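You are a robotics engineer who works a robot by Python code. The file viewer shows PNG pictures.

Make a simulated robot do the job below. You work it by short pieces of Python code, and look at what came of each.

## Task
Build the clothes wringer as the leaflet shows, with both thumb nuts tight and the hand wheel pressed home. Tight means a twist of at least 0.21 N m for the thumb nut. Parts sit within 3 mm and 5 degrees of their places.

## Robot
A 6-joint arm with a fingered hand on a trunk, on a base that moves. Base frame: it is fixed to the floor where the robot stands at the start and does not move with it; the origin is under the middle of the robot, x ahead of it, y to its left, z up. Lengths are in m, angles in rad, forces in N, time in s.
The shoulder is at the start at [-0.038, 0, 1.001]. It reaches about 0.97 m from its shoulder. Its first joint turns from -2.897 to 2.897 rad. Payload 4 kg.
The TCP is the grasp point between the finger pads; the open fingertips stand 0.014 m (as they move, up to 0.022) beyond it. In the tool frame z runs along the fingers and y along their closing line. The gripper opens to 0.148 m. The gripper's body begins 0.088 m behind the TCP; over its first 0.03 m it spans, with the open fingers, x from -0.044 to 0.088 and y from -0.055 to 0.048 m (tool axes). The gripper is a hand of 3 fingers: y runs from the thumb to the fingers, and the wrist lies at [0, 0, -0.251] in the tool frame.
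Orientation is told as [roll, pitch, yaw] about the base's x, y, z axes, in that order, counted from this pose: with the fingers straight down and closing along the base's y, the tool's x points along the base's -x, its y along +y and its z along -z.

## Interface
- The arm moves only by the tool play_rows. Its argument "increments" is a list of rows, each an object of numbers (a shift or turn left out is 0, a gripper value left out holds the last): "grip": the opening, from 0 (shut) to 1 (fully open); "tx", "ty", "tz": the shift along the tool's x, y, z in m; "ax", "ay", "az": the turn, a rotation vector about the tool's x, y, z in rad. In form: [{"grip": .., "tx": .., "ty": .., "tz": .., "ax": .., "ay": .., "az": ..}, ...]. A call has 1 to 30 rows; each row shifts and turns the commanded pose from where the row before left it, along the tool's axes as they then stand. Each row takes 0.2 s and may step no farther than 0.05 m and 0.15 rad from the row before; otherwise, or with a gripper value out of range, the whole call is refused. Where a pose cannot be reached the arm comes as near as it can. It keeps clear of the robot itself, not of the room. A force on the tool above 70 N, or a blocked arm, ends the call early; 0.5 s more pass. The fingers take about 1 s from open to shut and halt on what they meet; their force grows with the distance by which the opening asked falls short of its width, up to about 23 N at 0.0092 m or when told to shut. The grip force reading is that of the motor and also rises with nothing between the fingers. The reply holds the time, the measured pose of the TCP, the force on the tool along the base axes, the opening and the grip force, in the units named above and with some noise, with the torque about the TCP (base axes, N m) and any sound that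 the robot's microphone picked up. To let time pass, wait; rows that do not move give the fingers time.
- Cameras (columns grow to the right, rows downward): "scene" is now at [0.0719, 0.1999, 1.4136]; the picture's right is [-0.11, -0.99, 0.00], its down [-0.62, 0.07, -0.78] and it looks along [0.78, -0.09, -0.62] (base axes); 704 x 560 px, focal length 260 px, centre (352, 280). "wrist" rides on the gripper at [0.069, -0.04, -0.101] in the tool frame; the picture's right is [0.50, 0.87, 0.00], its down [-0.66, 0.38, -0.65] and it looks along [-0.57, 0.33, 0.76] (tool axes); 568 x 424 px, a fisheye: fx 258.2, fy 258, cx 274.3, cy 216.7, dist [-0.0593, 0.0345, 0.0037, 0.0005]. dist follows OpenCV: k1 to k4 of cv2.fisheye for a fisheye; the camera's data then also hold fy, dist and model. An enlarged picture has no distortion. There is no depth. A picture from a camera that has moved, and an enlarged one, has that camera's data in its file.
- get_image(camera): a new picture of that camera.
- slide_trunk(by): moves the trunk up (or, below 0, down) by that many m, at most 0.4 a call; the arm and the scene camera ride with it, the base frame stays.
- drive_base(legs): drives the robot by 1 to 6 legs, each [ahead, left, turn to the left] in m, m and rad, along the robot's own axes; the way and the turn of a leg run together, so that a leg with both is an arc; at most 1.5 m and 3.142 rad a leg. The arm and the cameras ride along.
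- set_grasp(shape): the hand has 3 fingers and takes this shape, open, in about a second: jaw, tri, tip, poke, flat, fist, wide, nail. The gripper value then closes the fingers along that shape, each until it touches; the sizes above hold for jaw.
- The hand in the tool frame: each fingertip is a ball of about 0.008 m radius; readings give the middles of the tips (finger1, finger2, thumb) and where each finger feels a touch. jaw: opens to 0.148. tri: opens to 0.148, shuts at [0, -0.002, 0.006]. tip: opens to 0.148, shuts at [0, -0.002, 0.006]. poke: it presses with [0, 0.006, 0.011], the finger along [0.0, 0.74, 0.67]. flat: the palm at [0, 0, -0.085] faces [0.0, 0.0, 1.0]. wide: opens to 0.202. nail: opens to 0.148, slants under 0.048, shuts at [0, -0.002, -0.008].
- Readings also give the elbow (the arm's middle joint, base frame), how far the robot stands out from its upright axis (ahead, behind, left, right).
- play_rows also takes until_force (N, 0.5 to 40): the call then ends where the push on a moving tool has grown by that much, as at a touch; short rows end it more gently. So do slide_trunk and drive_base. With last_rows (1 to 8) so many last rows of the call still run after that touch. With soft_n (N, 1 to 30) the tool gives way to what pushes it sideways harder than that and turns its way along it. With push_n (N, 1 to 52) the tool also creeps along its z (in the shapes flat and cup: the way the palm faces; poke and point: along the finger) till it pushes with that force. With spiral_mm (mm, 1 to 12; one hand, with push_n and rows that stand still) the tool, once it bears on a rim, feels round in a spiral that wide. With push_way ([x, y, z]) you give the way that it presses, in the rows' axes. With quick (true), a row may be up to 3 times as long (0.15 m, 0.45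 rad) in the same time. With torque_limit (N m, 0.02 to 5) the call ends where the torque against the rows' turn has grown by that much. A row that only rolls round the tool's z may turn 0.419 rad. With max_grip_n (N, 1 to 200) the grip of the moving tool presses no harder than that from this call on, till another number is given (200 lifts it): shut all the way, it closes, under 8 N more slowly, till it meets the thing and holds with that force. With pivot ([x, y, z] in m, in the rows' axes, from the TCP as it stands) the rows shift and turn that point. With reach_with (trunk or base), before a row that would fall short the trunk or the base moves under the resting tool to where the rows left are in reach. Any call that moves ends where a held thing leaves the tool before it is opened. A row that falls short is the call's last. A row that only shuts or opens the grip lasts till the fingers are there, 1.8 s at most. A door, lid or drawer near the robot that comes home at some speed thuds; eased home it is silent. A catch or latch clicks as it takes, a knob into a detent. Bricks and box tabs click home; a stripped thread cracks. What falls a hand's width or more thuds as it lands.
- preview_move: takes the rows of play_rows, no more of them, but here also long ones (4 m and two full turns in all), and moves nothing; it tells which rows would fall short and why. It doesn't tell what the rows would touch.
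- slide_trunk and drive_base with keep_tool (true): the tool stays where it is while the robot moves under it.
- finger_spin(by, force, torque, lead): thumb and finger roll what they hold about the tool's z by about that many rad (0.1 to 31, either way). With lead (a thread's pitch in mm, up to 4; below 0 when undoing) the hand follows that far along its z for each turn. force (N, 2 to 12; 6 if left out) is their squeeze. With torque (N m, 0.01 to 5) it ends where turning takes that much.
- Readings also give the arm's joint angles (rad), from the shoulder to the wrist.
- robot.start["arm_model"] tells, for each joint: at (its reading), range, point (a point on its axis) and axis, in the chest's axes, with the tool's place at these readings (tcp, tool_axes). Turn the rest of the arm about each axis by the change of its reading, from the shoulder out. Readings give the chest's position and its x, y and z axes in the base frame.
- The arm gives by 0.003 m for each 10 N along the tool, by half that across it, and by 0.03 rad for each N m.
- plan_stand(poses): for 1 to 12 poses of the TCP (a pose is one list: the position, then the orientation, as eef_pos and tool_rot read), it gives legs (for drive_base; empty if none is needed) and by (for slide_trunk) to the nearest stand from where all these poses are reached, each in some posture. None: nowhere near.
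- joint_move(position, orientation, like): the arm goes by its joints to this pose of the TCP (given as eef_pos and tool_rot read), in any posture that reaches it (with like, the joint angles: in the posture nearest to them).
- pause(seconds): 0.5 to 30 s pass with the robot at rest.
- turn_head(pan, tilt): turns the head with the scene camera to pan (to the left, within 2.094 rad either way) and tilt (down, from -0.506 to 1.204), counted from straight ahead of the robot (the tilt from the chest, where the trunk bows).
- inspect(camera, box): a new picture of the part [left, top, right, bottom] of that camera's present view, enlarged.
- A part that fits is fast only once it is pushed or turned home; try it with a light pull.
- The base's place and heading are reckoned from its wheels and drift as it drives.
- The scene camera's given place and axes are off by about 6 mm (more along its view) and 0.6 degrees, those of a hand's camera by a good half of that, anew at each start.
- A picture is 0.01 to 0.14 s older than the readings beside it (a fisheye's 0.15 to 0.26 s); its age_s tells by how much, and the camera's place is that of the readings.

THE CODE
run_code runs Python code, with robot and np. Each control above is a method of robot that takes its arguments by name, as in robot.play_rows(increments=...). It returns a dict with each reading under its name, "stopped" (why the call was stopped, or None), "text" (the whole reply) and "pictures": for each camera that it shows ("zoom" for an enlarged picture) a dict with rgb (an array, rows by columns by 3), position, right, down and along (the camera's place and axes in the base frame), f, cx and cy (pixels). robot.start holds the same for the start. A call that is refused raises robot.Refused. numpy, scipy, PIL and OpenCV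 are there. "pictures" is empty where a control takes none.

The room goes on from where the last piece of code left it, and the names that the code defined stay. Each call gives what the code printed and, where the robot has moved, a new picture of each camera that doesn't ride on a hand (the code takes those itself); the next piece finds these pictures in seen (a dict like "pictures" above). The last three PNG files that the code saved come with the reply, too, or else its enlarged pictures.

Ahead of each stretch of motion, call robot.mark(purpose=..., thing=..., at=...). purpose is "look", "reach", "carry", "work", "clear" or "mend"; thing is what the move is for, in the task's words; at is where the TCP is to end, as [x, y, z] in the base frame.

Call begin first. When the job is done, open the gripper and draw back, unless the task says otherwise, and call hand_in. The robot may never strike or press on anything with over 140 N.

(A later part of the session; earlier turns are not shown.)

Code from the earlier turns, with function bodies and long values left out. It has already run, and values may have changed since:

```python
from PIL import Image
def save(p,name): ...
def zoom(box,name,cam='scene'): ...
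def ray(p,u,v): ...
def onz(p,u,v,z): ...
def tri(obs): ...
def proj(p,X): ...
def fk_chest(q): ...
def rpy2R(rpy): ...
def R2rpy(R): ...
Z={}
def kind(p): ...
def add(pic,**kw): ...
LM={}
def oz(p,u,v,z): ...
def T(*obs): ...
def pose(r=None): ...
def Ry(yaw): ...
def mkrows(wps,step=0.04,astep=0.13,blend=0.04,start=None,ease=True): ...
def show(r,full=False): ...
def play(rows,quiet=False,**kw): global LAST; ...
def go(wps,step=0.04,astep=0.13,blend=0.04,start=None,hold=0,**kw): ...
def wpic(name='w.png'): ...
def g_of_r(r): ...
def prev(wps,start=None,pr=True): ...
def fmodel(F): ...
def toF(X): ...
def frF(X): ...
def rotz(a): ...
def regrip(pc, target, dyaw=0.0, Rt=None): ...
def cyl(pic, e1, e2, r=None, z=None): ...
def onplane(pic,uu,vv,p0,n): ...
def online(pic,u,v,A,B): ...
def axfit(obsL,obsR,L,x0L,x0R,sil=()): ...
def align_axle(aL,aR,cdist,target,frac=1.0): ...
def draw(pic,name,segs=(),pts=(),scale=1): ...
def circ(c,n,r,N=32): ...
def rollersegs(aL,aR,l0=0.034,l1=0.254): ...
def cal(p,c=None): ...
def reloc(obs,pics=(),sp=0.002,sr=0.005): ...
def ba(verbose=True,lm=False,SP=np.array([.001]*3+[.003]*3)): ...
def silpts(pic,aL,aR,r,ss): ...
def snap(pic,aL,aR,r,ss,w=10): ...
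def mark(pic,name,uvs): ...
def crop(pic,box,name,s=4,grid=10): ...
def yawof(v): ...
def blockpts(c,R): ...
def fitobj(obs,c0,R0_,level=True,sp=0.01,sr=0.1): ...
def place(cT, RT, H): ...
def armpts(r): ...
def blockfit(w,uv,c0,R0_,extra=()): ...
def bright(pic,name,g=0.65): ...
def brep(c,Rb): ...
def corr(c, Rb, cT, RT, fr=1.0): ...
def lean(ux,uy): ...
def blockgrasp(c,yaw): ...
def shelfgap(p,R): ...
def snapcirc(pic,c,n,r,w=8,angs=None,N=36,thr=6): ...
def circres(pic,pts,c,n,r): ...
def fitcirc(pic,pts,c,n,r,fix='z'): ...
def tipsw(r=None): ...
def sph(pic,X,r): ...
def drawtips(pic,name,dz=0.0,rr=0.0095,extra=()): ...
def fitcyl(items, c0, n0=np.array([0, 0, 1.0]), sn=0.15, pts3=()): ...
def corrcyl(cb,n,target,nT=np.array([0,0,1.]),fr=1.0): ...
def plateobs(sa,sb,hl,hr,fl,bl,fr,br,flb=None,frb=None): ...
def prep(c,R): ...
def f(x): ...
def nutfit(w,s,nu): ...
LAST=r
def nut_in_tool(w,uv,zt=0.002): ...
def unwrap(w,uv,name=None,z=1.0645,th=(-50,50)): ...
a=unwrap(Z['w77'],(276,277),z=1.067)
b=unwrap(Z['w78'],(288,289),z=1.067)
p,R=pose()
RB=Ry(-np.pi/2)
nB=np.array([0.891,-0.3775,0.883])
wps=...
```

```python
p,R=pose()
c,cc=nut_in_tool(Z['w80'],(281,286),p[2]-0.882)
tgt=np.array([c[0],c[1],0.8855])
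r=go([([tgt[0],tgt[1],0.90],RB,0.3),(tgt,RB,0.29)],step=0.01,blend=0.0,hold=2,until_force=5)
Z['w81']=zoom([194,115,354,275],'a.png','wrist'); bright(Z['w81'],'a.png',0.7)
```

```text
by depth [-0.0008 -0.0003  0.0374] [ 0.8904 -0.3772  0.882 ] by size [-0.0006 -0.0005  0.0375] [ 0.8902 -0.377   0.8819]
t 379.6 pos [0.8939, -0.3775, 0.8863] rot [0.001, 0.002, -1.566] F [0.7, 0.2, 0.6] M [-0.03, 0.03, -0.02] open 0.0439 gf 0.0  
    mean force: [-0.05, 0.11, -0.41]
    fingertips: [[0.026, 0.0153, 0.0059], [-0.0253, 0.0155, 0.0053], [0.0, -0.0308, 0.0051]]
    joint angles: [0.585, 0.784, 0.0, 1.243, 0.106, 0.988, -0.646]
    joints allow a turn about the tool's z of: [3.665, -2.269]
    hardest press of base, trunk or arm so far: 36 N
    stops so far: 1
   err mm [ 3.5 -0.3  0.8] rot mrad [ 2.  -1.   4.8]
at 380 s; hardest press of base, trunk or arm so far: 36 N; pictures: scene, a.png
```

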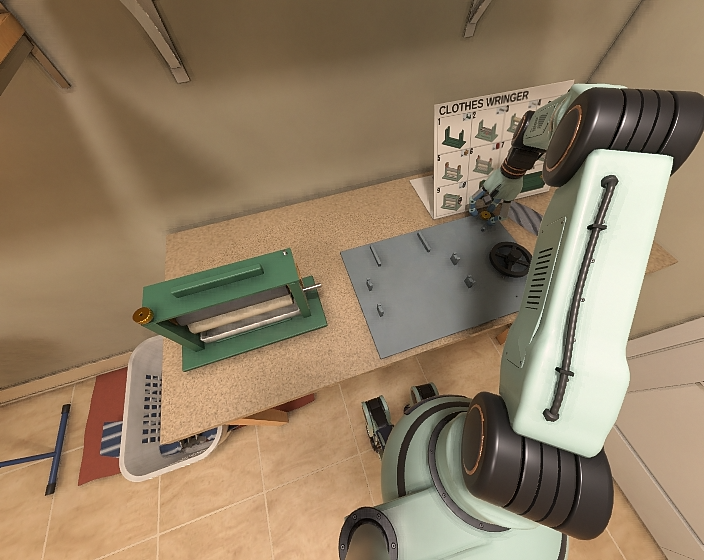

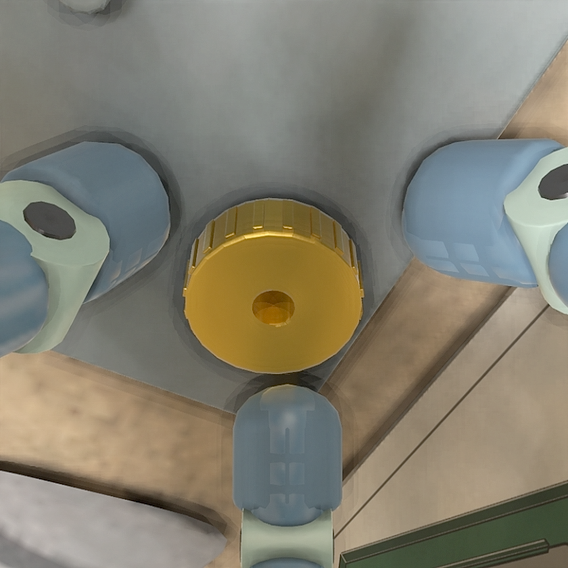

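```python
p,R=pose()
c,cc=nut_in_tool(Z['w81'],(273,309),p[2]-0.882)
r=go([([c[0]+0.0004,c[1],0.8848],RB,0.22)],step=0.002,blend=0.0,until_force=5)
r=play([{'grip':0.0},{}],max_grip_n=6)
Z['w82']=zoom([194,115,354,275],'a.png','wrist'); bright(Z['w82'],'a.png',0.7)
```

```text
by depth [-0.0001 -0.0037  0.0043] [ 0.8902 -0.3777  0.882 ] by size [ 0.0001 -0.0039  0.0044] [ 0.89   -0.3774  0.8819]
t 380.7 pos [0.8925, -0.377, 0.8873] rot [0.003, 0.001, -1.576] F [0.9, 0.7, -0.1] M [-0.02, 0.01, 0.03] open 0.0324 gf 0.2  
    fingertips: [[0.0175, 0.0095, 0.0035], [-0.0181, 0.01, 0.0045], [0.0003, -0.0218, 0.0051]]
    touch: [[0.0114, 0.0079, 0.0043], [-0.0104, 0.0066, 0.0041], [-0.001, -0.014, 0.0052]]
    joint angles: [0.586, 0.777, 0.0, 1.257, 0.106, 0.979, -0.639]
    joints allow a turn about the tool's z of: [3.665, -2.269]
    hardest press of base, trunk or arm so far: 36 N
    stops so far: 1
   err mm [1.9 0.7 2.5] rot mrad [ 1.  -3.  -5.2]
t 381.6 pos [0.8924, -0.3769, 0.8871] rot [0.003, 0.001, -1.576] F [-0.3, 0.1, -0.1] M [0.02, 0.01, 0.06] open 0.0272 gf 4.6  
    mean force: [-0.15, 0.09, 0.12]
    fingertips: [[0.0165, 0.0102, 0.0053], [-0.0153, 0.0092, 0.0046], [0.0005, -0.0196, 0.0052]]
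    touch: [[0.0108, 0.0085, 0.0047], [-0.0105, 0.0071, 0.0052], [-0.0009, -0.0137, 0.005]]
    joint angles: [0.586, 0.777, 0.0, 1.257, 0.106, 0.979, -0.639]
    joints allow a turn about the tool's z of: [3.665, -2.269]
    hardest press of base, trunk or arm so far: 36 N
    stops so far: 1
at 382 s; hardest press of base, trunk or arm so far: 36 N; pictures: scene, a.png
```

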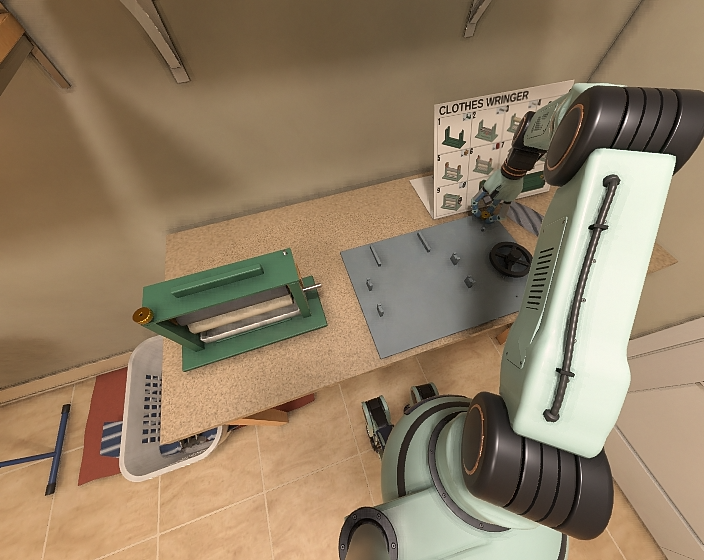

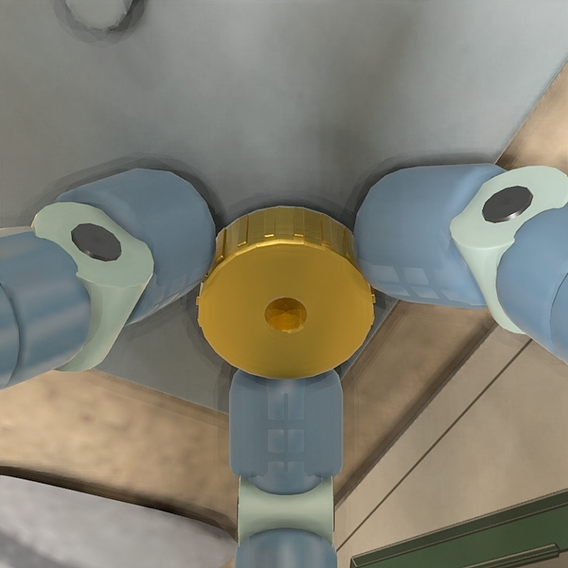

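```python
p,R=pose()
c,cc=nut_in_tool(Z['w82'],(285,315),p[2]-0.882)
sR=LM['studR']; RR_=Ry(1.75)
def yawpath(y0,y1,fr): return Ry(y0+(y1-y0)*fr)
wps=[(p+[0,0,0.03],R),([0.87,-0.33,0.98],yawpath(-1.576,1.75,0.18)),([0.83,-0.15,1.06],yawpath(-1.576,1.75,0.48)),([0.79,0.08,1.115],yawpath(-1.576,1.75,0.8)),([sR[0],sR[1],1.106],RR_)]
prev(wps); rows,_=mkrows(wps,0.045,0.14); print(len(rows))
```

```text
by depth [ 0.0001 -0.0023  0.0051] [ 0.8902 -0.3768  0.882 ] by size [ 0.0003 -0.0024  0.0052] [ 0.8901 -0.3766  0.8819]
every row is in reach
26
at 382 s; hardest press of base, trunk or arm so far: 36 N; pictures: scene
```

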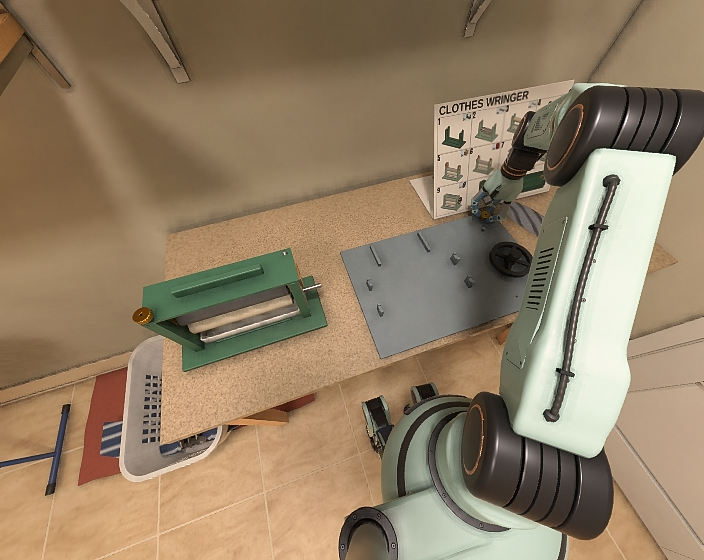

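```python
robot.mark(purpose='carry',thing='thumb nut',at=[0.774,0.2115,1.075])
r=go(wps,step=0.04,astep=0.135,blend=0.04,hold=3)
Z['w83']=zoom([194,115,354,275],'a.png','wrist'); bright(Z['w83'],'a.png',0.7)
Z['s83']=zoom([250,215,320,285],'b.png'); bright(Z['s83'],'b.png',0.7)
```

```text
t 387.7 pos [0.7715, 0.2109, 1.1026] rot [-0.002, 0.005, 1.749] F [0.0, 1.0, -0.6] M [0.0, -0.01, 0.0] open 0.0261 gf 6.2  
    mean force: [-0.22, 0.19, 0.04]
    fingertips: [[0.0165, 0.0102, 0.0053], [-0.0153, 0.0092, 0.0046], [0.0005, -0.0196, 0.0052]]
    touch: [[0.0104, 0.0079, 0.0057], [-0.0109, 0.007, 0.0043], [-0.0008, -0.0143, 0.0052]]
    joint angles: [-0.604, 0.148, 0.0, 1.672, -0.099, 1.197, -2.69]
    joints allow a turn about the tool's z of: [5.585, -0.175]
    hardest press of base, trunk or arm so far: 36 N
    stops so far: 1
   err mm [-2.4 -0.6 -3.4] rot mrad [-4.6 -2.9 -1. ]
at 388 s; hardest press of base, trunk or arm so far: 36 N; pictures: scene, a.png, b.png
```

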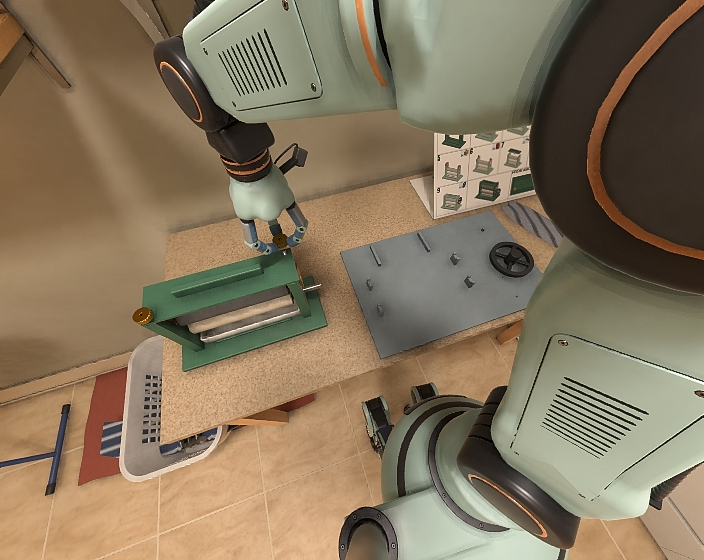

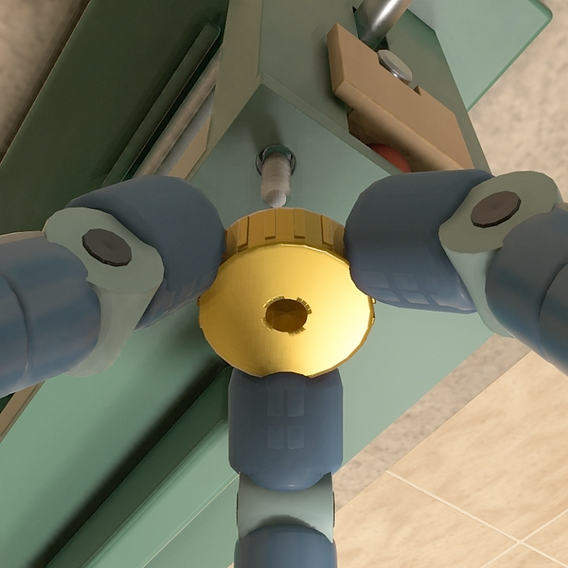

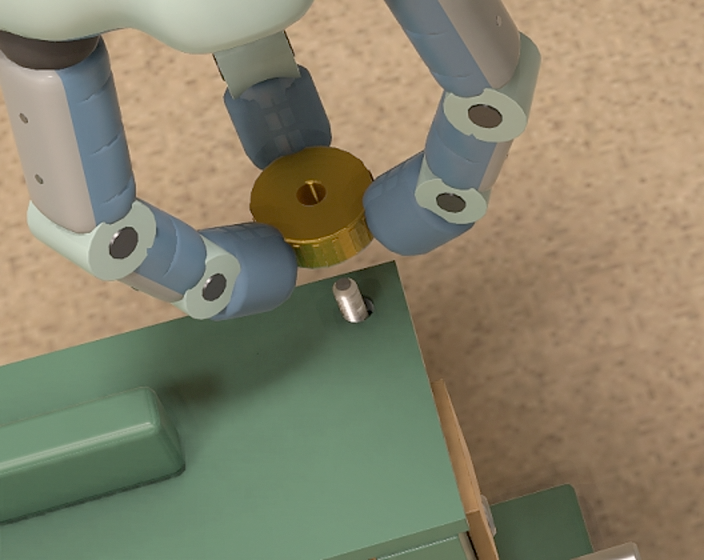

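```python
w=Z['w83']; s=Z['s83']; p,R=pose()
st,e=T((w,275,199),(s,343,284)); nu,e2=T((w,286.5,314.5),(s,311.5,193)); print(st,e,nu,e2,'nut-stud',(nu-st).round(4),'nut in tool',(R.T@(nu-p)).round(4),'LM',LM['studR'])
reloc([('studR',w,275,199)]); reloc([('studR',s,343,284)])
nu,e2=T((w,286.5,314.5),(s,311.5,193)); print(nu,e2,(nu-LM['studR']).round(4))
x=nutfit(w,s,nu); n=np.array([x[3],x[4],1.]); c=x[:3]
cor,e=T((w,261,84),(s,395,261)); LM['pBR']=cor; print('corner',cor,e,toF(cor))
draw(w,'a.png',segs=[circ(c,n,x[5]),circ(c-n*0.01,n,x[5])],pts=[cor]); draw(s,'b.png',segs=[circ(c,n,x[5]),circ(c-n*0.01,n,x[5])])
```

```text
[0.77289911 0.21156464 1.06179819] [0.0, 0.0] [0.77127537 0.21018718 1.09872284] [0.0001, 0.0001] nut-stud [-0.0016 -0.0014  0.0369] nut in tool [0.0006 0.0004 0.0039] LM [0.77393703 0.21150087 1.05960687]
reloc [-0.6 -1.4 -0.3  1.5 -0.6 -0.1] [-0.  -0.1]
reloc [ 0.1  0.2  0.1 -0.5  0.5 -0.1] [0. 0.]
[0.77221273 0.21013502 1.09685633] [0.0, 0.0] [-0.0017 -0.0014  0.0372]
nut [0.7727 0.2104 1.0966 0.0119 0.0094 0.0139] 3.12
corner [0.78746796 0.19942973 1.0473051 ] [0.0001, 0.0001] [ 0.04069661 -0.14171238  0.17765912]
at 388 s; hardest press of base, trunk or arm so far: 36 N; pictures: a.png, b.png
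```

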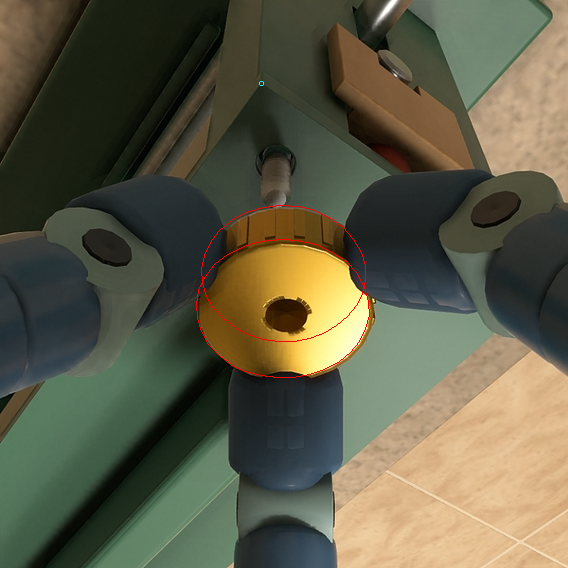

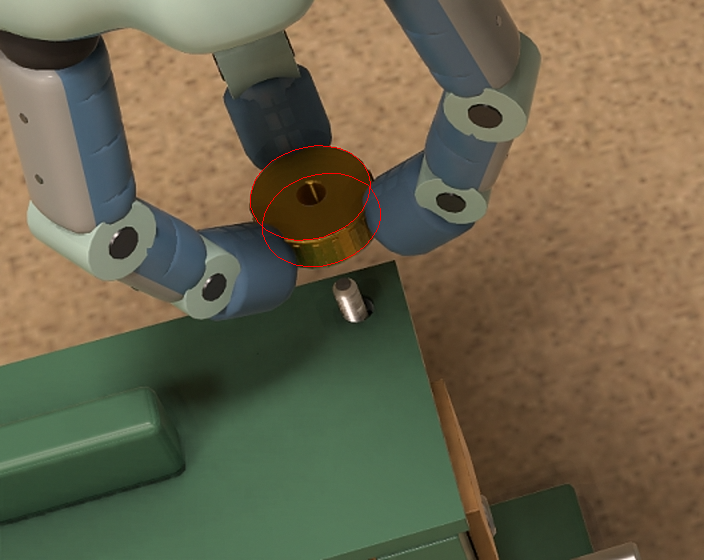

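```python
p,R=pose()
r=go([(p+[0.0017,0.0014,-0.008],RR_),(p+[0.0017,0.0014,-0.017],RR_)],step=0.007,blend=0.0,hold=2)
Z['w84']=zoom([194,115,354,275],'a.png','wrist'); bright(Z['w84'],'a.png',0.7)
Z['s84']=zoom([250,215,320,285],'b.png'); bright(Z['s84'],'b.png',0.7)
```

```text
t 389.0 pos [0.774, 0.2139, 1.0852] rot [0.004, -0.002, 1.748] F [-0.2, -0.4, -0.6] M [-0.01, -0.03, -0.01] open 0.0261 gf 6.1  
    mean force: [-0.05, 0.06, -0.97]
    fingertips: [[0.0165, 0.0102, 0.0053], [-0.0153, 0.0092, 0.0046], [0.0005, -0.0196, 0.0052]]
    touch: [[0.0106, 0.0081, 0.0051], [-0.011, 0.0064, 0.0052], [-0.0011, -0.0138, 0.0053]]
    joint angles: [-0.597, 0.171, 0.0, 1.691, -0.093, 1.155, -2.695]
    joints allow a turn about the tool's z of: [5.585, -0.175]
    hardest press of base, trunk or arm so far: 36 N
    stops so far: 1
   err mm [ 0.8  1.6 -0.4] rot mrad [ 1.3  4.3 -2. ]
at 389 s; hardest press of base, trunk or arm so far: 36 N; pictures: scene, a.png, b.png
```

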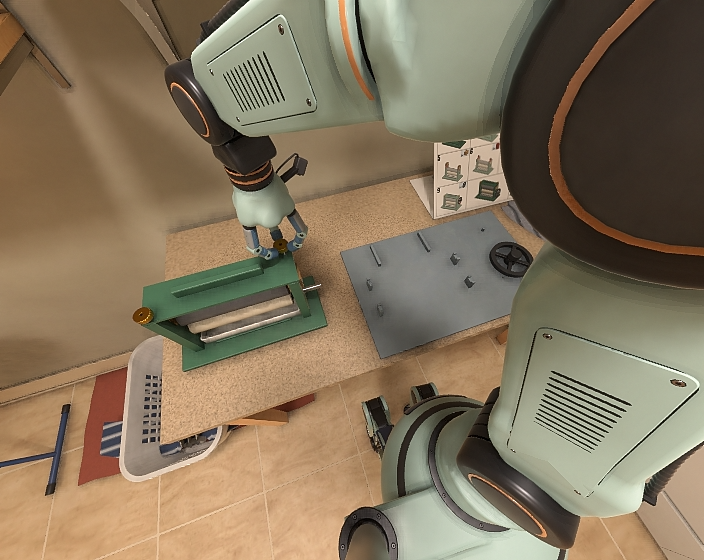

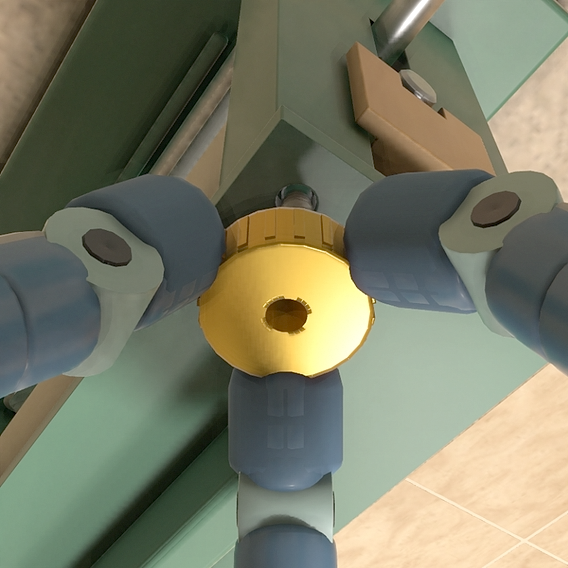

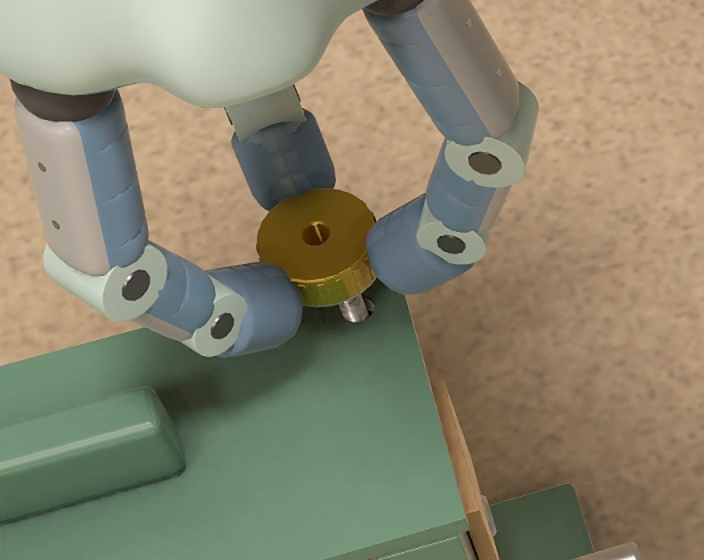

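```python
w=Z['w84']; s=Z['s84']; p,R=pose(); s['D']=Z['s83']['D']
reloc([('pBR',w,281,119)])
nu,e2=T((w,286.5,314.5),(s,316.5,233.5)); print(nu,e2,(nu-LM['studR']).round(4))
print('scene only',(oz(s,316.5,233.5,1.0969+p[2]-1.1026)-LM['studR']).round(4))
print(proj(cal(w),LM['studR']-[0,0,0.0122]),proj(cal(Z['w83']),LM['studR']-[0,0,0.0122]))
crop(w,(240,80,360,220),'a.png',5); crop(Z['w83'],(220,50,340,190),'b.png',5)
```

```text
reloc [ 0.3 -1.9 -0.6  1.9  0.3  0.1] [ 0.  -0.1]
[0.77481294 0.21304707 1.07940572] [0.0, 0.0] [0.0009 0.0015 0.0198]
scene only [0.0008 0.0015 0.0199]
[[295.28003273 209.13553174]] [[275.58639897 169.47147154]]
at 389 s; hardest press of base, trunk or arm so far: 36 N; pictures: a.png, b.png
```

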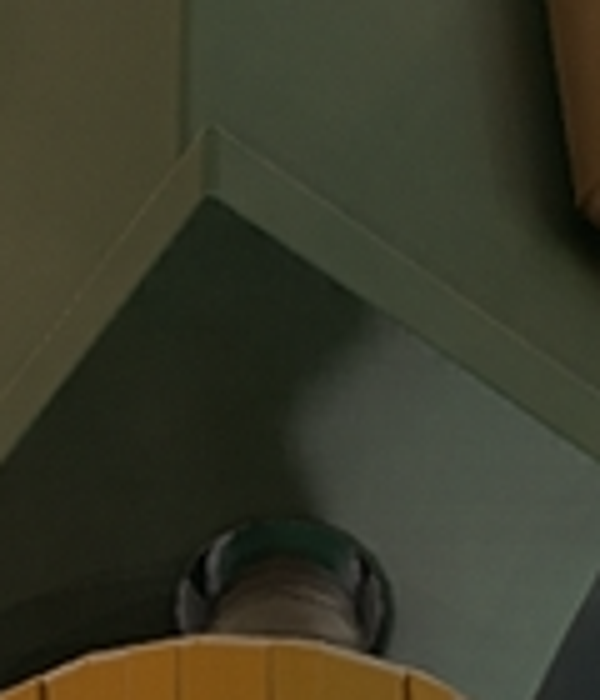

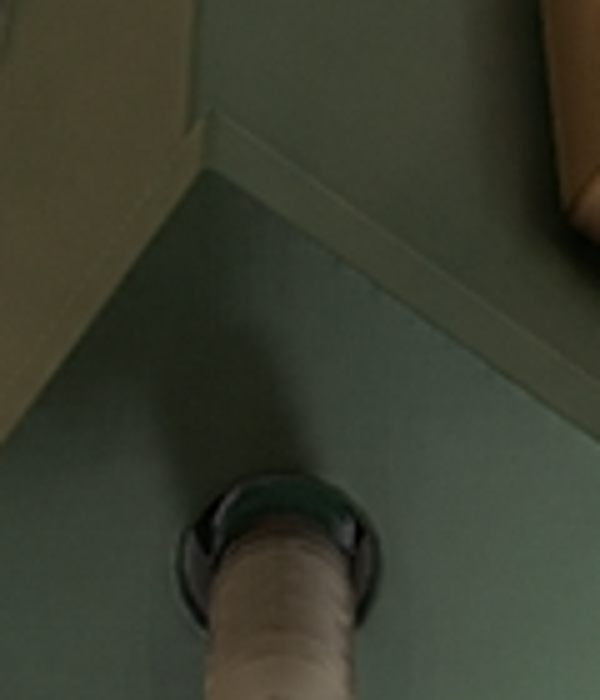

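```python
p,R=pose()
d=np.array([-0.0008,-0.0013,0])
r=go([(p+d+[0,0,-0.002],R),(p+d+[0,0,-0.016],R)],step=0.0015,blend=0.0,hold=2,until_force=3)
Z['w85']=zoom([194,115,354,275],'a.png','wrist'); bright(Z['w85'],'a.png',0.7)
Z['s85']=zoom([250,215,320,285],'b.png'); bright(Z['s85'],'b.png',0.7)
```

```text
t 391.6 pos [0.7732, 0.2115, 1.0741] rot [0.004, -0.002, 1.748] F [1.1, -0.5, -0.7] M [-0.01, 0.02, 0.0] open 0.0261 gf 6.1 STOP stopped in row 10: the force on the tool changed by as much as was asked; the commanded pose now lies on the row's line, as far along as the tool got
    fingertips: [[0.0167, 0.0091, 0.0055], [-0.0153, 0.0092, 0.0046], [0.0005, -0.0196, 0.0052]]
    touch: [[0.0111, 0.0068, 0.005], [-0.0112, 0.006, 0.005], [-0.001, -0.0141, 0.0047]]
    joint angles: [-0.595, 0.176, 0.0, 1.719, -0.093, 1.122, -2.695]
    joints allow a turn about the tool's z of: [5.585, -0.175]
    hardest press of base, trunk or arm so far: 36 N
    stops so far: 1
    stopped in row 10: the force on the tool changed by as much as was asked; the commanded pose now lies on the row's line, as far along as the tool got
   err mm [ 0.  -1.1  4.9] rot mrad [0. 0. 0.]
at 392 s; hardest press of base, trunk or arm so far: 36 N; pictures: scene, a.png, b.png
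```

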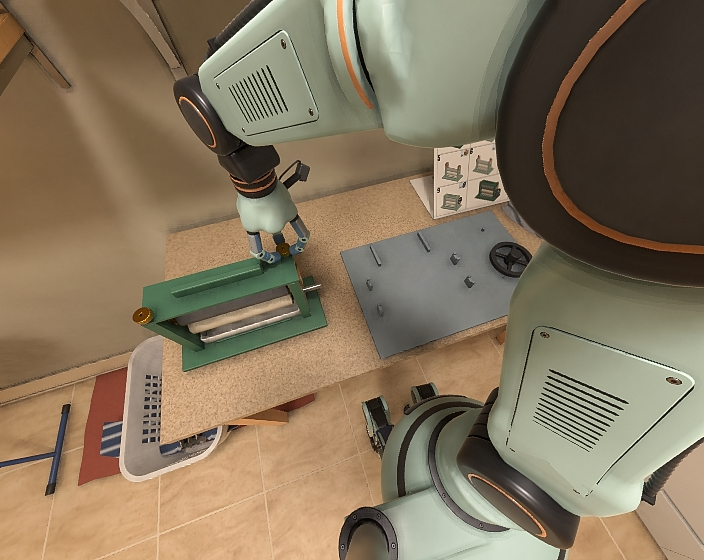

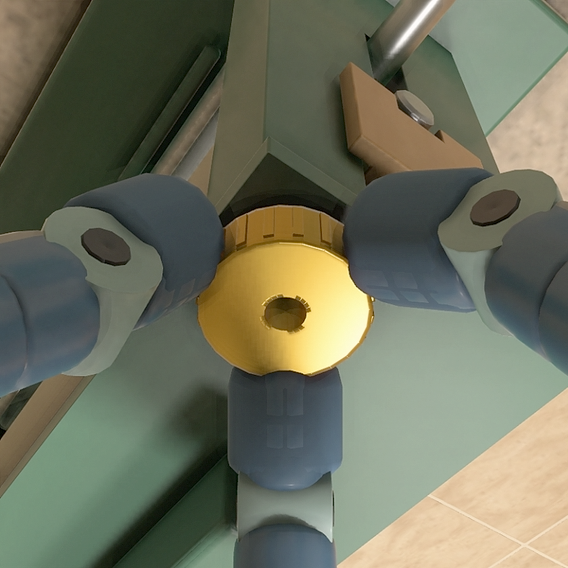

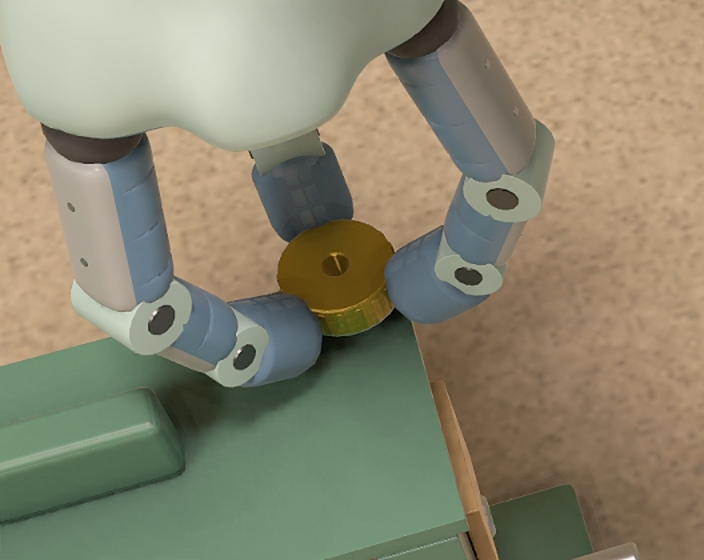

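```python
w=Z['w85']; s=Z['s85']; s['D']=Z['s83']['D']; reloc([('pBR',w,268,152)])
nu,e2=T((w,286,313),(s,335,264)); print(nu,e2,(nu-LM['studR']).round(4))
def nuth(s,uv,st='studR'):
    o,d=ray(cal(s),*uv); t=((LM[st]-o)[:2]@d[:2])/(d[:2]@d[:2]); print('nut top over stud top',(o+t*d-LM[st]).round(4))
nuth(s,(335,264))
robot.mark(purpose='work',thing='thumb nut',at=[0.773,0.2115,1.070])
r=play([{'tz':0.0012,'az':0.12},{'az':0.25}]+[{'az':0.35}]*14+[{'az':0.2}],torque_limit=0.15)
Z['w86']=zoom([194,115,354,275],'a.png','wrist'); bright(Z['w86'],'a.png',0.7)
Z['s86']=zoom([250,215,320,285],'b.png'); bright(Z['s86'],'b.png',0.7)
```

```text
reloc [ 0.  -2.4 -0.6  2.2  0.   0.1] [ 0.  -0.1]
[0.77376074 0.21125533 1.06811701] [0.0001, 0.0001] [-0.0002 -0.0002  0.0085]
nut top over stud top [ 0.     -0.0001  0.0084]
t 395.3 pos [0.773, 0.2115, 1.073] rot [-0.001, -0.006, 2.565] F [0.3, 0.6, -0.6] M [0.0, 0.01, 0.02] open 0.0263 gf 5.4  
    fingertips: [[0.0167, 0.0091, 0.0055], [-0.0153, 0.0092, 0.0046], [-0.0004, -0.0188, 0.0055]]
    touch: [[0.0109, 0.0082, 0.0052], [-0.0115, 0.0073, 0.0053], [-0.0023, -0.0133, 0.0052]]
    joint angles: [-0.592, 0.176, 0.0, 1.721, -0.089, 1.117, 2.768]
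    joints allow a turn about the tool's z of: [0.175, -5.76]
    hardest press of base, trunk or arm so far: 36 N
    stops so far: 1
at 395 s; hardest press of base, trunk or arm so far: 36 N; pictures: scene, a.png, b.png
```

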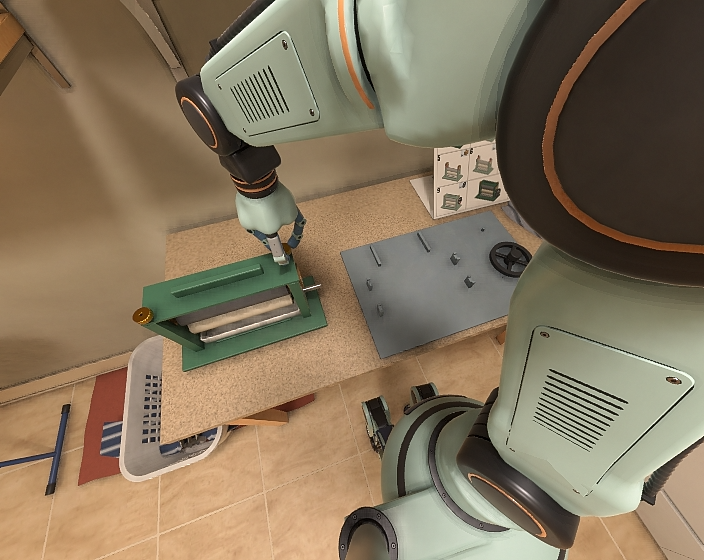

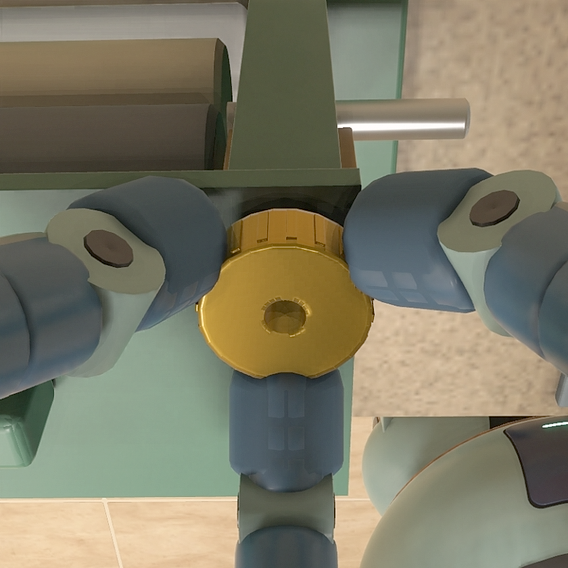

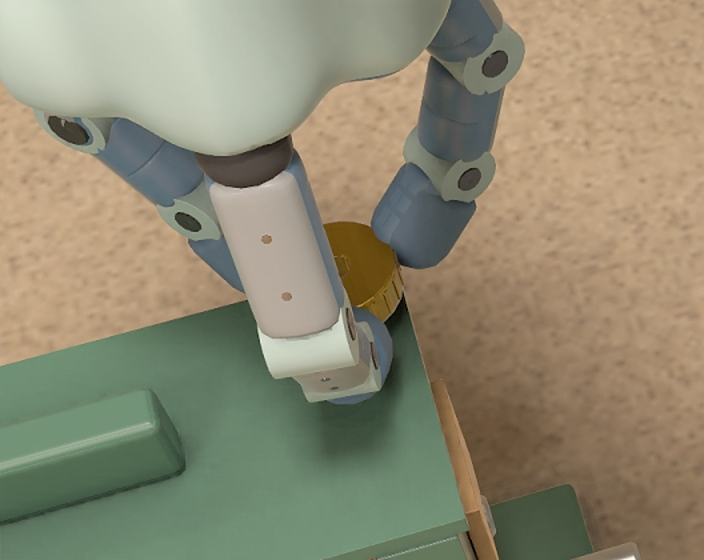

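```python
def stroke(dz,grip_n=8,tl=0.15,total=5.5,fstep=0.38):
    j7=LAST['joint angles'][-1]; back=j7+2.78
    n=int(np.ceil((back-0.14-0.25)/0.41)); 
    r=play([{'grip':0.24},{'tz':dz,'az':-0.14}]+[{'az':-(back-0.39)/n}]*n+[{'az':-0.25},{'grip':0.0}],max_grip_n=grip_n)
    if r['stopped']: return r
    n=int(np.ceil((total-0.4)/fstep))
    return play([{'az':0.2}]+[{'az':(total-0.4)/n}]*n+[{'az':0.2}],torque_limit=tl)
r=stroke(0.002)
if not r['stopped'] and abs(r['moment'][2])<0.1 and np.linalg.norm(r['contact_force'])<5: r=stroke(0.001)
Z['w87']=zoom([194,115,354,275],'a.png','wrist'); bright(Z['w87'],'a.png',0.7)
Z['s87']=zoom([250,215,320,285],'b.png'); bright(Z['s87'],'b.png',0.7)
```

```text
t 400.6 pos [0.772, 0.212, 1.0716] rot [0.004, -0.006, 1.829] F [0.7, -1.1, -0.2] M [0.0, -0.01, 0.02] open 0.0243 gf 4.6  
    fingertips: [[0.0167, 0.0093, 0.006], [-0.0165, 0.0097, 0.0048], [-0.0003, -0.0205, 0.005]]
    touch: [[0.0107, 0.0076, 0.0055], [-0.0106, 0.0072, 0.0051], [-0.002, -0.0148, 0.0051]]
    joint angles: [-0.593, 0.178, 0.0, 1.724, -0.093, 1.117, -2.777]
    joints allow a turn about the tool's z of: [5.76, -0.175]
    hardest press of base, trunk or arm so far: 36 N
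    stops so far: 1
t 404.2 pos [0.7732, 0.211, 1.0708] rot [0.0, -0.004, 2.611] F [4.4, -1.1, 0.1] M [-0.01, -0.06, 0.05] open 0.0231 gf 8.0  
    fingertips: [[0.0154, 0.0098, 0.0062], [-0.0156, 0.009, 0.0056], [0.0004, -0.0192, 0.0054]]
    touch: [[0.0098, 0.0084, 0.0055], [-0.0115, 0.0071, 0.006], [-0.0023, -0.0142, 0.0048]]
    joint angles: [-0.593, 0.176, 0.0, 1.728, -0.096, 1.11, 2.728]
    joints allow a turn about the tool's z of: [0.175, -5.585]
    hardest press of base, trunk or arm so far: 36 N
    stops so far: 1
t 410.9 pos [0.7725, 0.2116, 1.0709] rot [0.003, 0.003, 1.839] F [3.4, -1.1, 0.4] M [-0.01, -0.02, -0.02] open 0.0223 gf 5.8  
    fingertips: [[0.0178, 0.0093, 0.0068], [-0.0156, 0.009, 0.0062], [-0.0003, -0.0203, 0.0062]]
    touch: [[0.0106, 0.0078, 0.006], [-0.0109, 0.007, 0.006], [-0.0008, -0.0144, 0.0056]]
    joint angles: [-0.595, 0.18, 0.0, 1.726, -0.098, 1.114, -2.78]
    joints allow a turn about the tool's z of: [5.76, -0.175]
    hardest press of base, trunk or arm so far: 36 N
    stops so far: 1
t 414.5 pos [0.7729, 0.2123, 1.0697] rot [0.0, 0.0, 2.62] F [3.9, 0.9, -0.7] M [-0.03, -0.02, 0.04] open 0.0229 gf 8.2  
    fingertips: [[0.0159, 0.0099, 0.0061], [-0.016, 0.01, 0.0051], [0.0002, -0.019, 0.0063]]
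    touch: [[0.0105, 0.0081, 0.0058], [-0.011, 0.0068, 0.0044], [-0.0008, -0.0123, 0.006]]
    joint angles: [-0.595, 0.178, 0.0, 1.73, -0.098, 1.107, 2.723]
    joints allow a turn about the tool's z of: [0.175, -5.585]
    hardest press of base, trunk or arm so far: 36 N
    stops so far: 1
at 414 s; hardest press of base, trunk or arm so far: 36 N; pictures: scene, a.png, b.png
```

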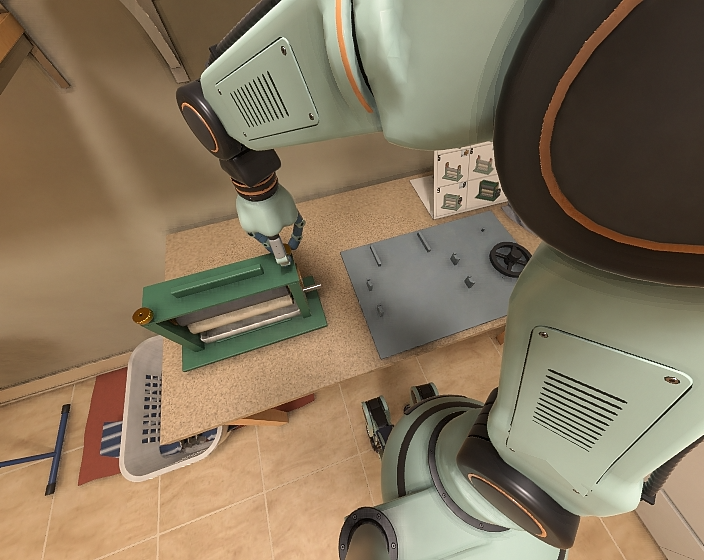

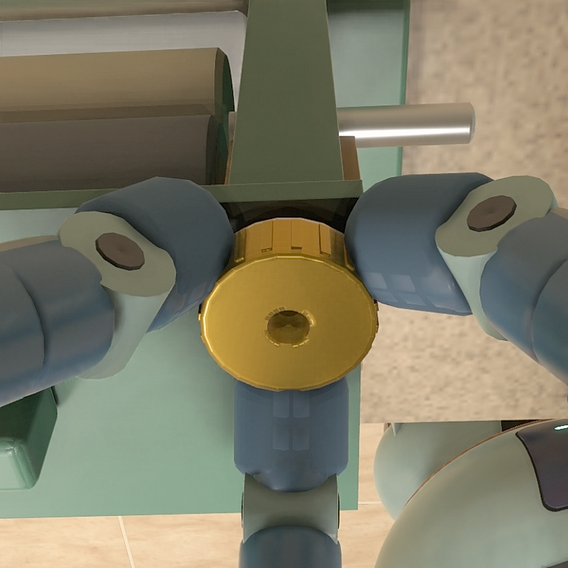

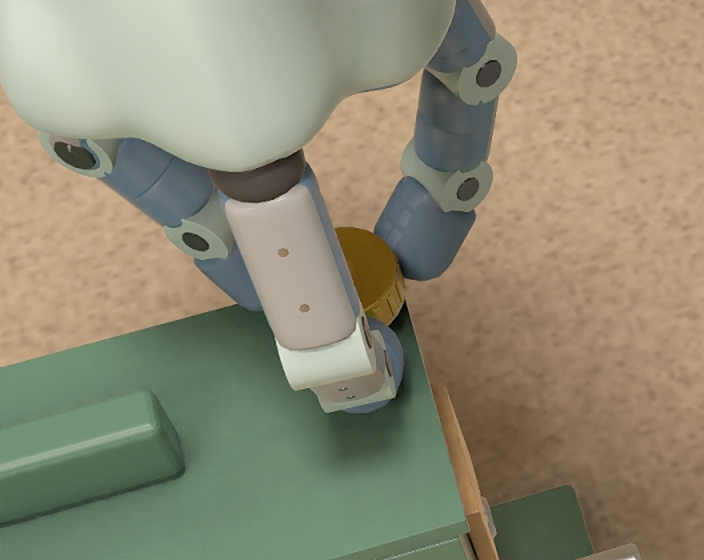

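```python
def rewind(dw,grip_n,j_to=-2.78):
    p,R=pose(); d=R.T@np.array(dw); j7=LAST['joint angles'][-1]; back=j7-j_to
    n=max(1,int(np.ceil((back-0.39)/0.41)))
    return play([{'grip':0.24},{'tx':float(d[0]),'ty':float(d[1]),'tz':float(d[2]),'az':-0.14}]+[{'az':-(back-0.39)/n}]*n+[{'az':-0.25},{'grip':0.0}],max_grip_n=grip_n)
r=rewind([0.0011,-0.0002,-0.0003],8)
r=play([{'az':0.2}]+[{'az':0.364}]*14+[{'az':0.2}],torque_limit=0.15)
if not r['stopped'] and r['moment'][2]<0.1:
    r=rewind([0,0,-0.0003],200)
Z['w88']=zoom([194,115,354,275],'a.png','wrist'); bright(Z['w88'],'a.png',0.7)
Z['s88']=zoom([250,215,320,285],'b.png'); bright(Z['s88'],'b.png',0.7)
```

```text
t 420.4 pos [0.7727, 0.2123, 1.0698] rot [0.001, -0.003, 1.843] F [0.4, -0.8, -0.2] M [-0.01, -0.01, 0.02] open 0.0224 gf 5.5  
    fingertips: [[0.0173, 0.0082, 0.0052], [-0.0166, 0.0086, 0.0062], [0.0007, -0.0205, 0.0058]]
    touch: [[0.0112, 0.0078, 0.006], [-0.0102, 0.0071, 0.0071], [-0.001, -0.0144, 0.0062]]
    joint angles: [-0.592, 0.18, 0.0, 1.728, -0.093, 1.107, -2.791]
    joints allow a turn about the tool's z of: [5.76, -0.175]
    hardest press of base, trunk or arm so far: 36 N
    stops so far: 1
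t 424.2 pos [0.7734, 0.212, 1.0692] rot [0.0, -0.008, 2.628] F [0.4, -1.1, 0.2] M [0.0, -0.02, 0.03] open 0.0231 gf 5.7  
    fingertips: [[0.0156, 0.0098, 0.0059], [-0.0176, 0.0092, 0.0058], [-0.0003, -0.019, 0.0057]]
    touch: [[0.0092, 0.0084, 0.0059], [-0.0125, 0.0065, 0.0062], [-0.0025, -0.0143, 0.0065]]
    joint angles: [-0.59, 0.182, 0.0, 1.726, -0.091, 1.108, 2.705]
    joints allow a turn about the tool's z of: [0.175, -5.585]
    hardest press of base, trunk or arm so far: 36 N
    stops so far: 1
t 429.5 pos [0.7732, 0.212, 1.0693] rot [0.003, -0.003, 1.829] F [0.8, -0.9, 0.2] M [0.02, -0.02, -0.01] open 0.0222 gf 16.5  
    fingertips: [[0.0167, 0.0103, 0.0061], [-0.0166, 0.0095, 0.0047], [0.0003, -0.0186, 0.0054]]
    touch: [[0.0113, 0.0075, 0.0058], [-0.0107, 0.0069, 0.0046], [-0.0009, -0.0131, 0.0057]]
    joint angles: [-0.593, 0.183, 0.0, 1.726, -0.094, 1.108, -2.773]
    joints allow a turn about the tool's z of: [5.76, -0.175]
    hardest press of base, trunk or arm so far: 36 N
    stops so far: 1
at 430 s; hardest press of base, trunk or arm so far: 36 N; pictures: scene, a.png, b.png
```

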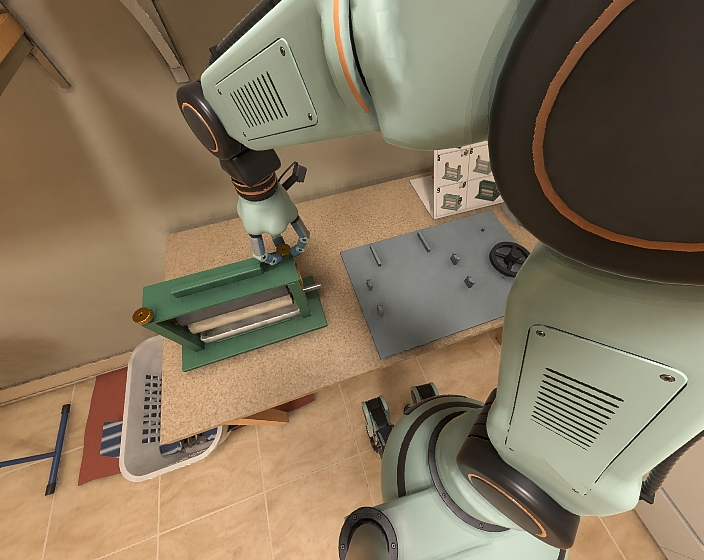

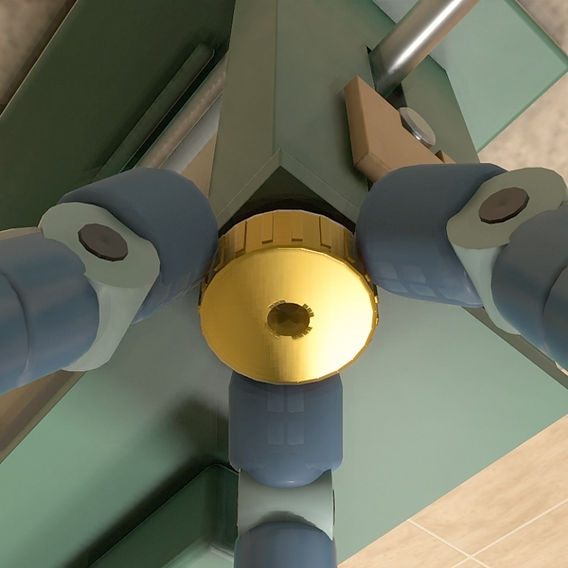

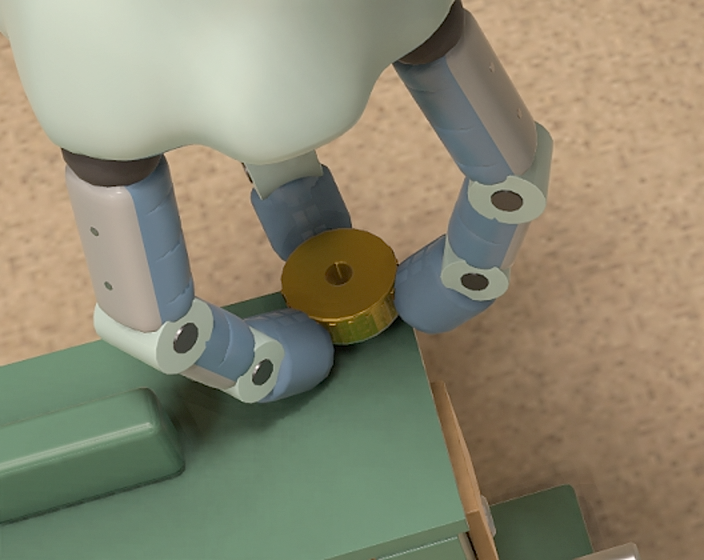

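```python
Z['s88']['D']=Z['s83']['D']; nuth(Z['s88'],(339,272.5))
r=play([{'az':0.1}]+[{'az':0.185}]*29,torque_limit=0.2)
Z['w89']=zoom([234,165,314,245],'a.png','wrist'); bright(Z['w89'],'a.png',0.7)
Z['s89']=zoom([250,215,320,285],'b.png'); bright(Z['s89'],'b.png',0.7)
```

```text
nut top over stud top [ 0.     -0.0003  0.0049]
t 436.3 pos [0.7741, 0.2127, 1.0669] rot [-0.002, -0.006, 3.027] F [1.0, 1.5, -1.1] M [-0.01, 0.0, 0.18] open 0.0223 gf 23.6 STOP stopped in row 29: the torque grew by the amount asked; the commanded pose is now the measured one
    fingertips: [[0.0149, 0.01, 0.0052], [-0.0161, 0.0114, 0.0054], [0.0, -0.0166, 0.0049]]
    touch: [[0.0115, 0.0093, 0.0051], [-0.0122, 0.0079, 0.0047], [-0.0015, -0.0116, 0.0048]]
    joint angles: [-0.592, 0.187, 0.0, 1.723, -0.093, 1.108, 2.311]
    joints allow a turn about the tool's z of: [0.698, -5.236]
    hardest press of base, trunk or arm so far: 36 N
    stops so far: 1
    stopped in row 29: the torque grew by the amount asked; the commanded pose is now the measured one
at 436 s; hardest press of base, trunk or arm so far: 36 N; pictures: scene, a.png, b.png
```

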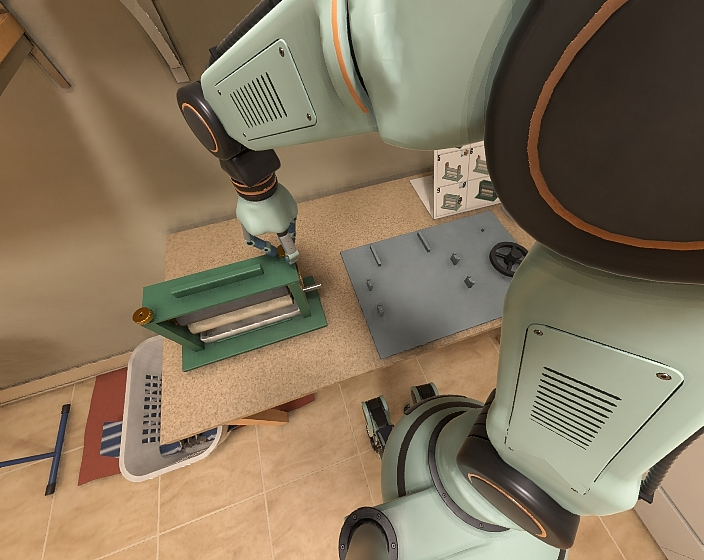

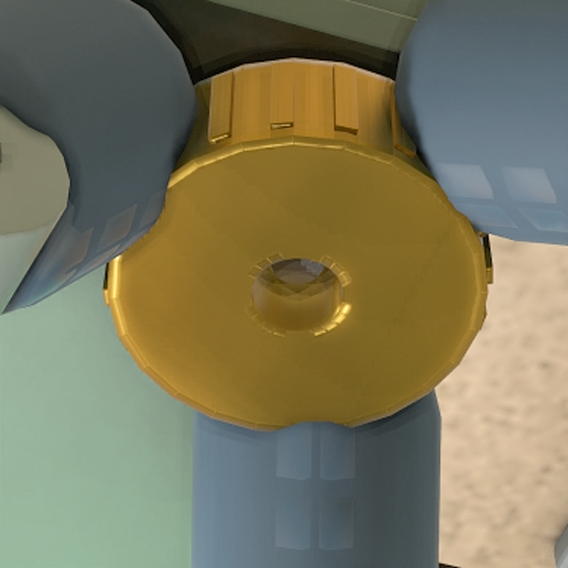

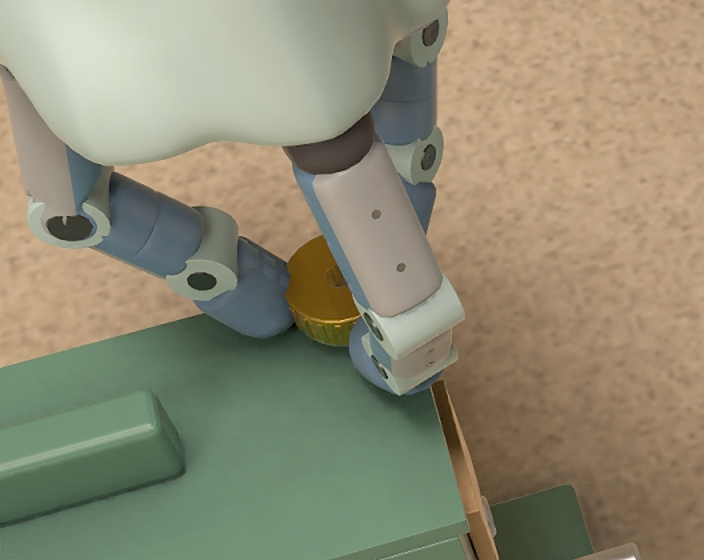

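```python
r=play([{'az':0.05}]*9,torque_limit=0.13)
Z['w90']=zoom([234,165,314,245],'b.png','wrist'); bright(Z['w90'],'b.png',0.7)
```

```text
t 439.0 pos [0.7706, 0.2118, 1.0685] rot [0.003, -0.003, 2.579] F [-7.2, -0.6, 0.2] M [-0.03, -0.06, 0.24] open 0.0222 gf 22.1  
    fingertips: [[0.0133, 0.0136, 0.0053], [-0.011, 0.0106, 0.0038], [0.0004, -0.0181, 0.0048]]
    touch: [[0.0093, 0.0098, 0.0051], [-0.0079, 0.0075, 0.004], [0.0005, -0.0138, 0.0048]]
    joint angles: [-0.593, 0.183, 0.0, 1.73, -0.094, 1.108, 2.761]
    joints allow a turn about the tool's z of: [0.175, -5.76]
    hardest press of base, trunk or arm so far: 36 N
    stops so far: 1
at 439 s; hardest press of base, trunk or arm so far: 36 N; pictures: scene, b.png
```

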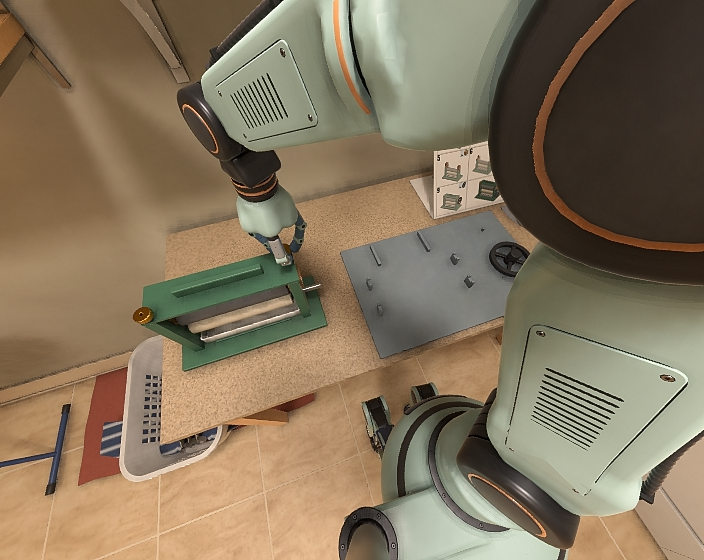

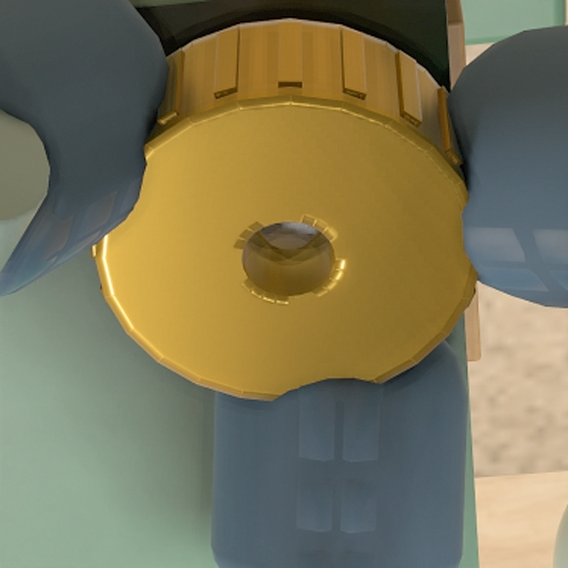

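```python
a=unwrap(Z['w89'],(297,295),z=1.0645); b=unwrap(Z['w90'],(289,259),z=1.0645)
Image.fromarray(np.vstack([a,b])).save('a.png')
p,R=pose(); c,cc=nut_in_tool(Z['w90'],(289,259),0.004)
F=np.array(LAST['contact_force']); print('M about nut',LAST['moment'][2]+np.cross(p-cc,F)[2])
```

```text
cam azimuth 23.2
cam azimuth -2.5
by depth [ 0.0027 -0.0014  0.004 ] [0.7736 0.2115 1.0645] by size [ 0.0017 -0.0009  0.0051] [0.7725 0.2116 1.0634]
M about nut 0.24244224328769487
at 439 s; hardest press of base, trunk or arm so far: 36 N; pictures: a.png
```

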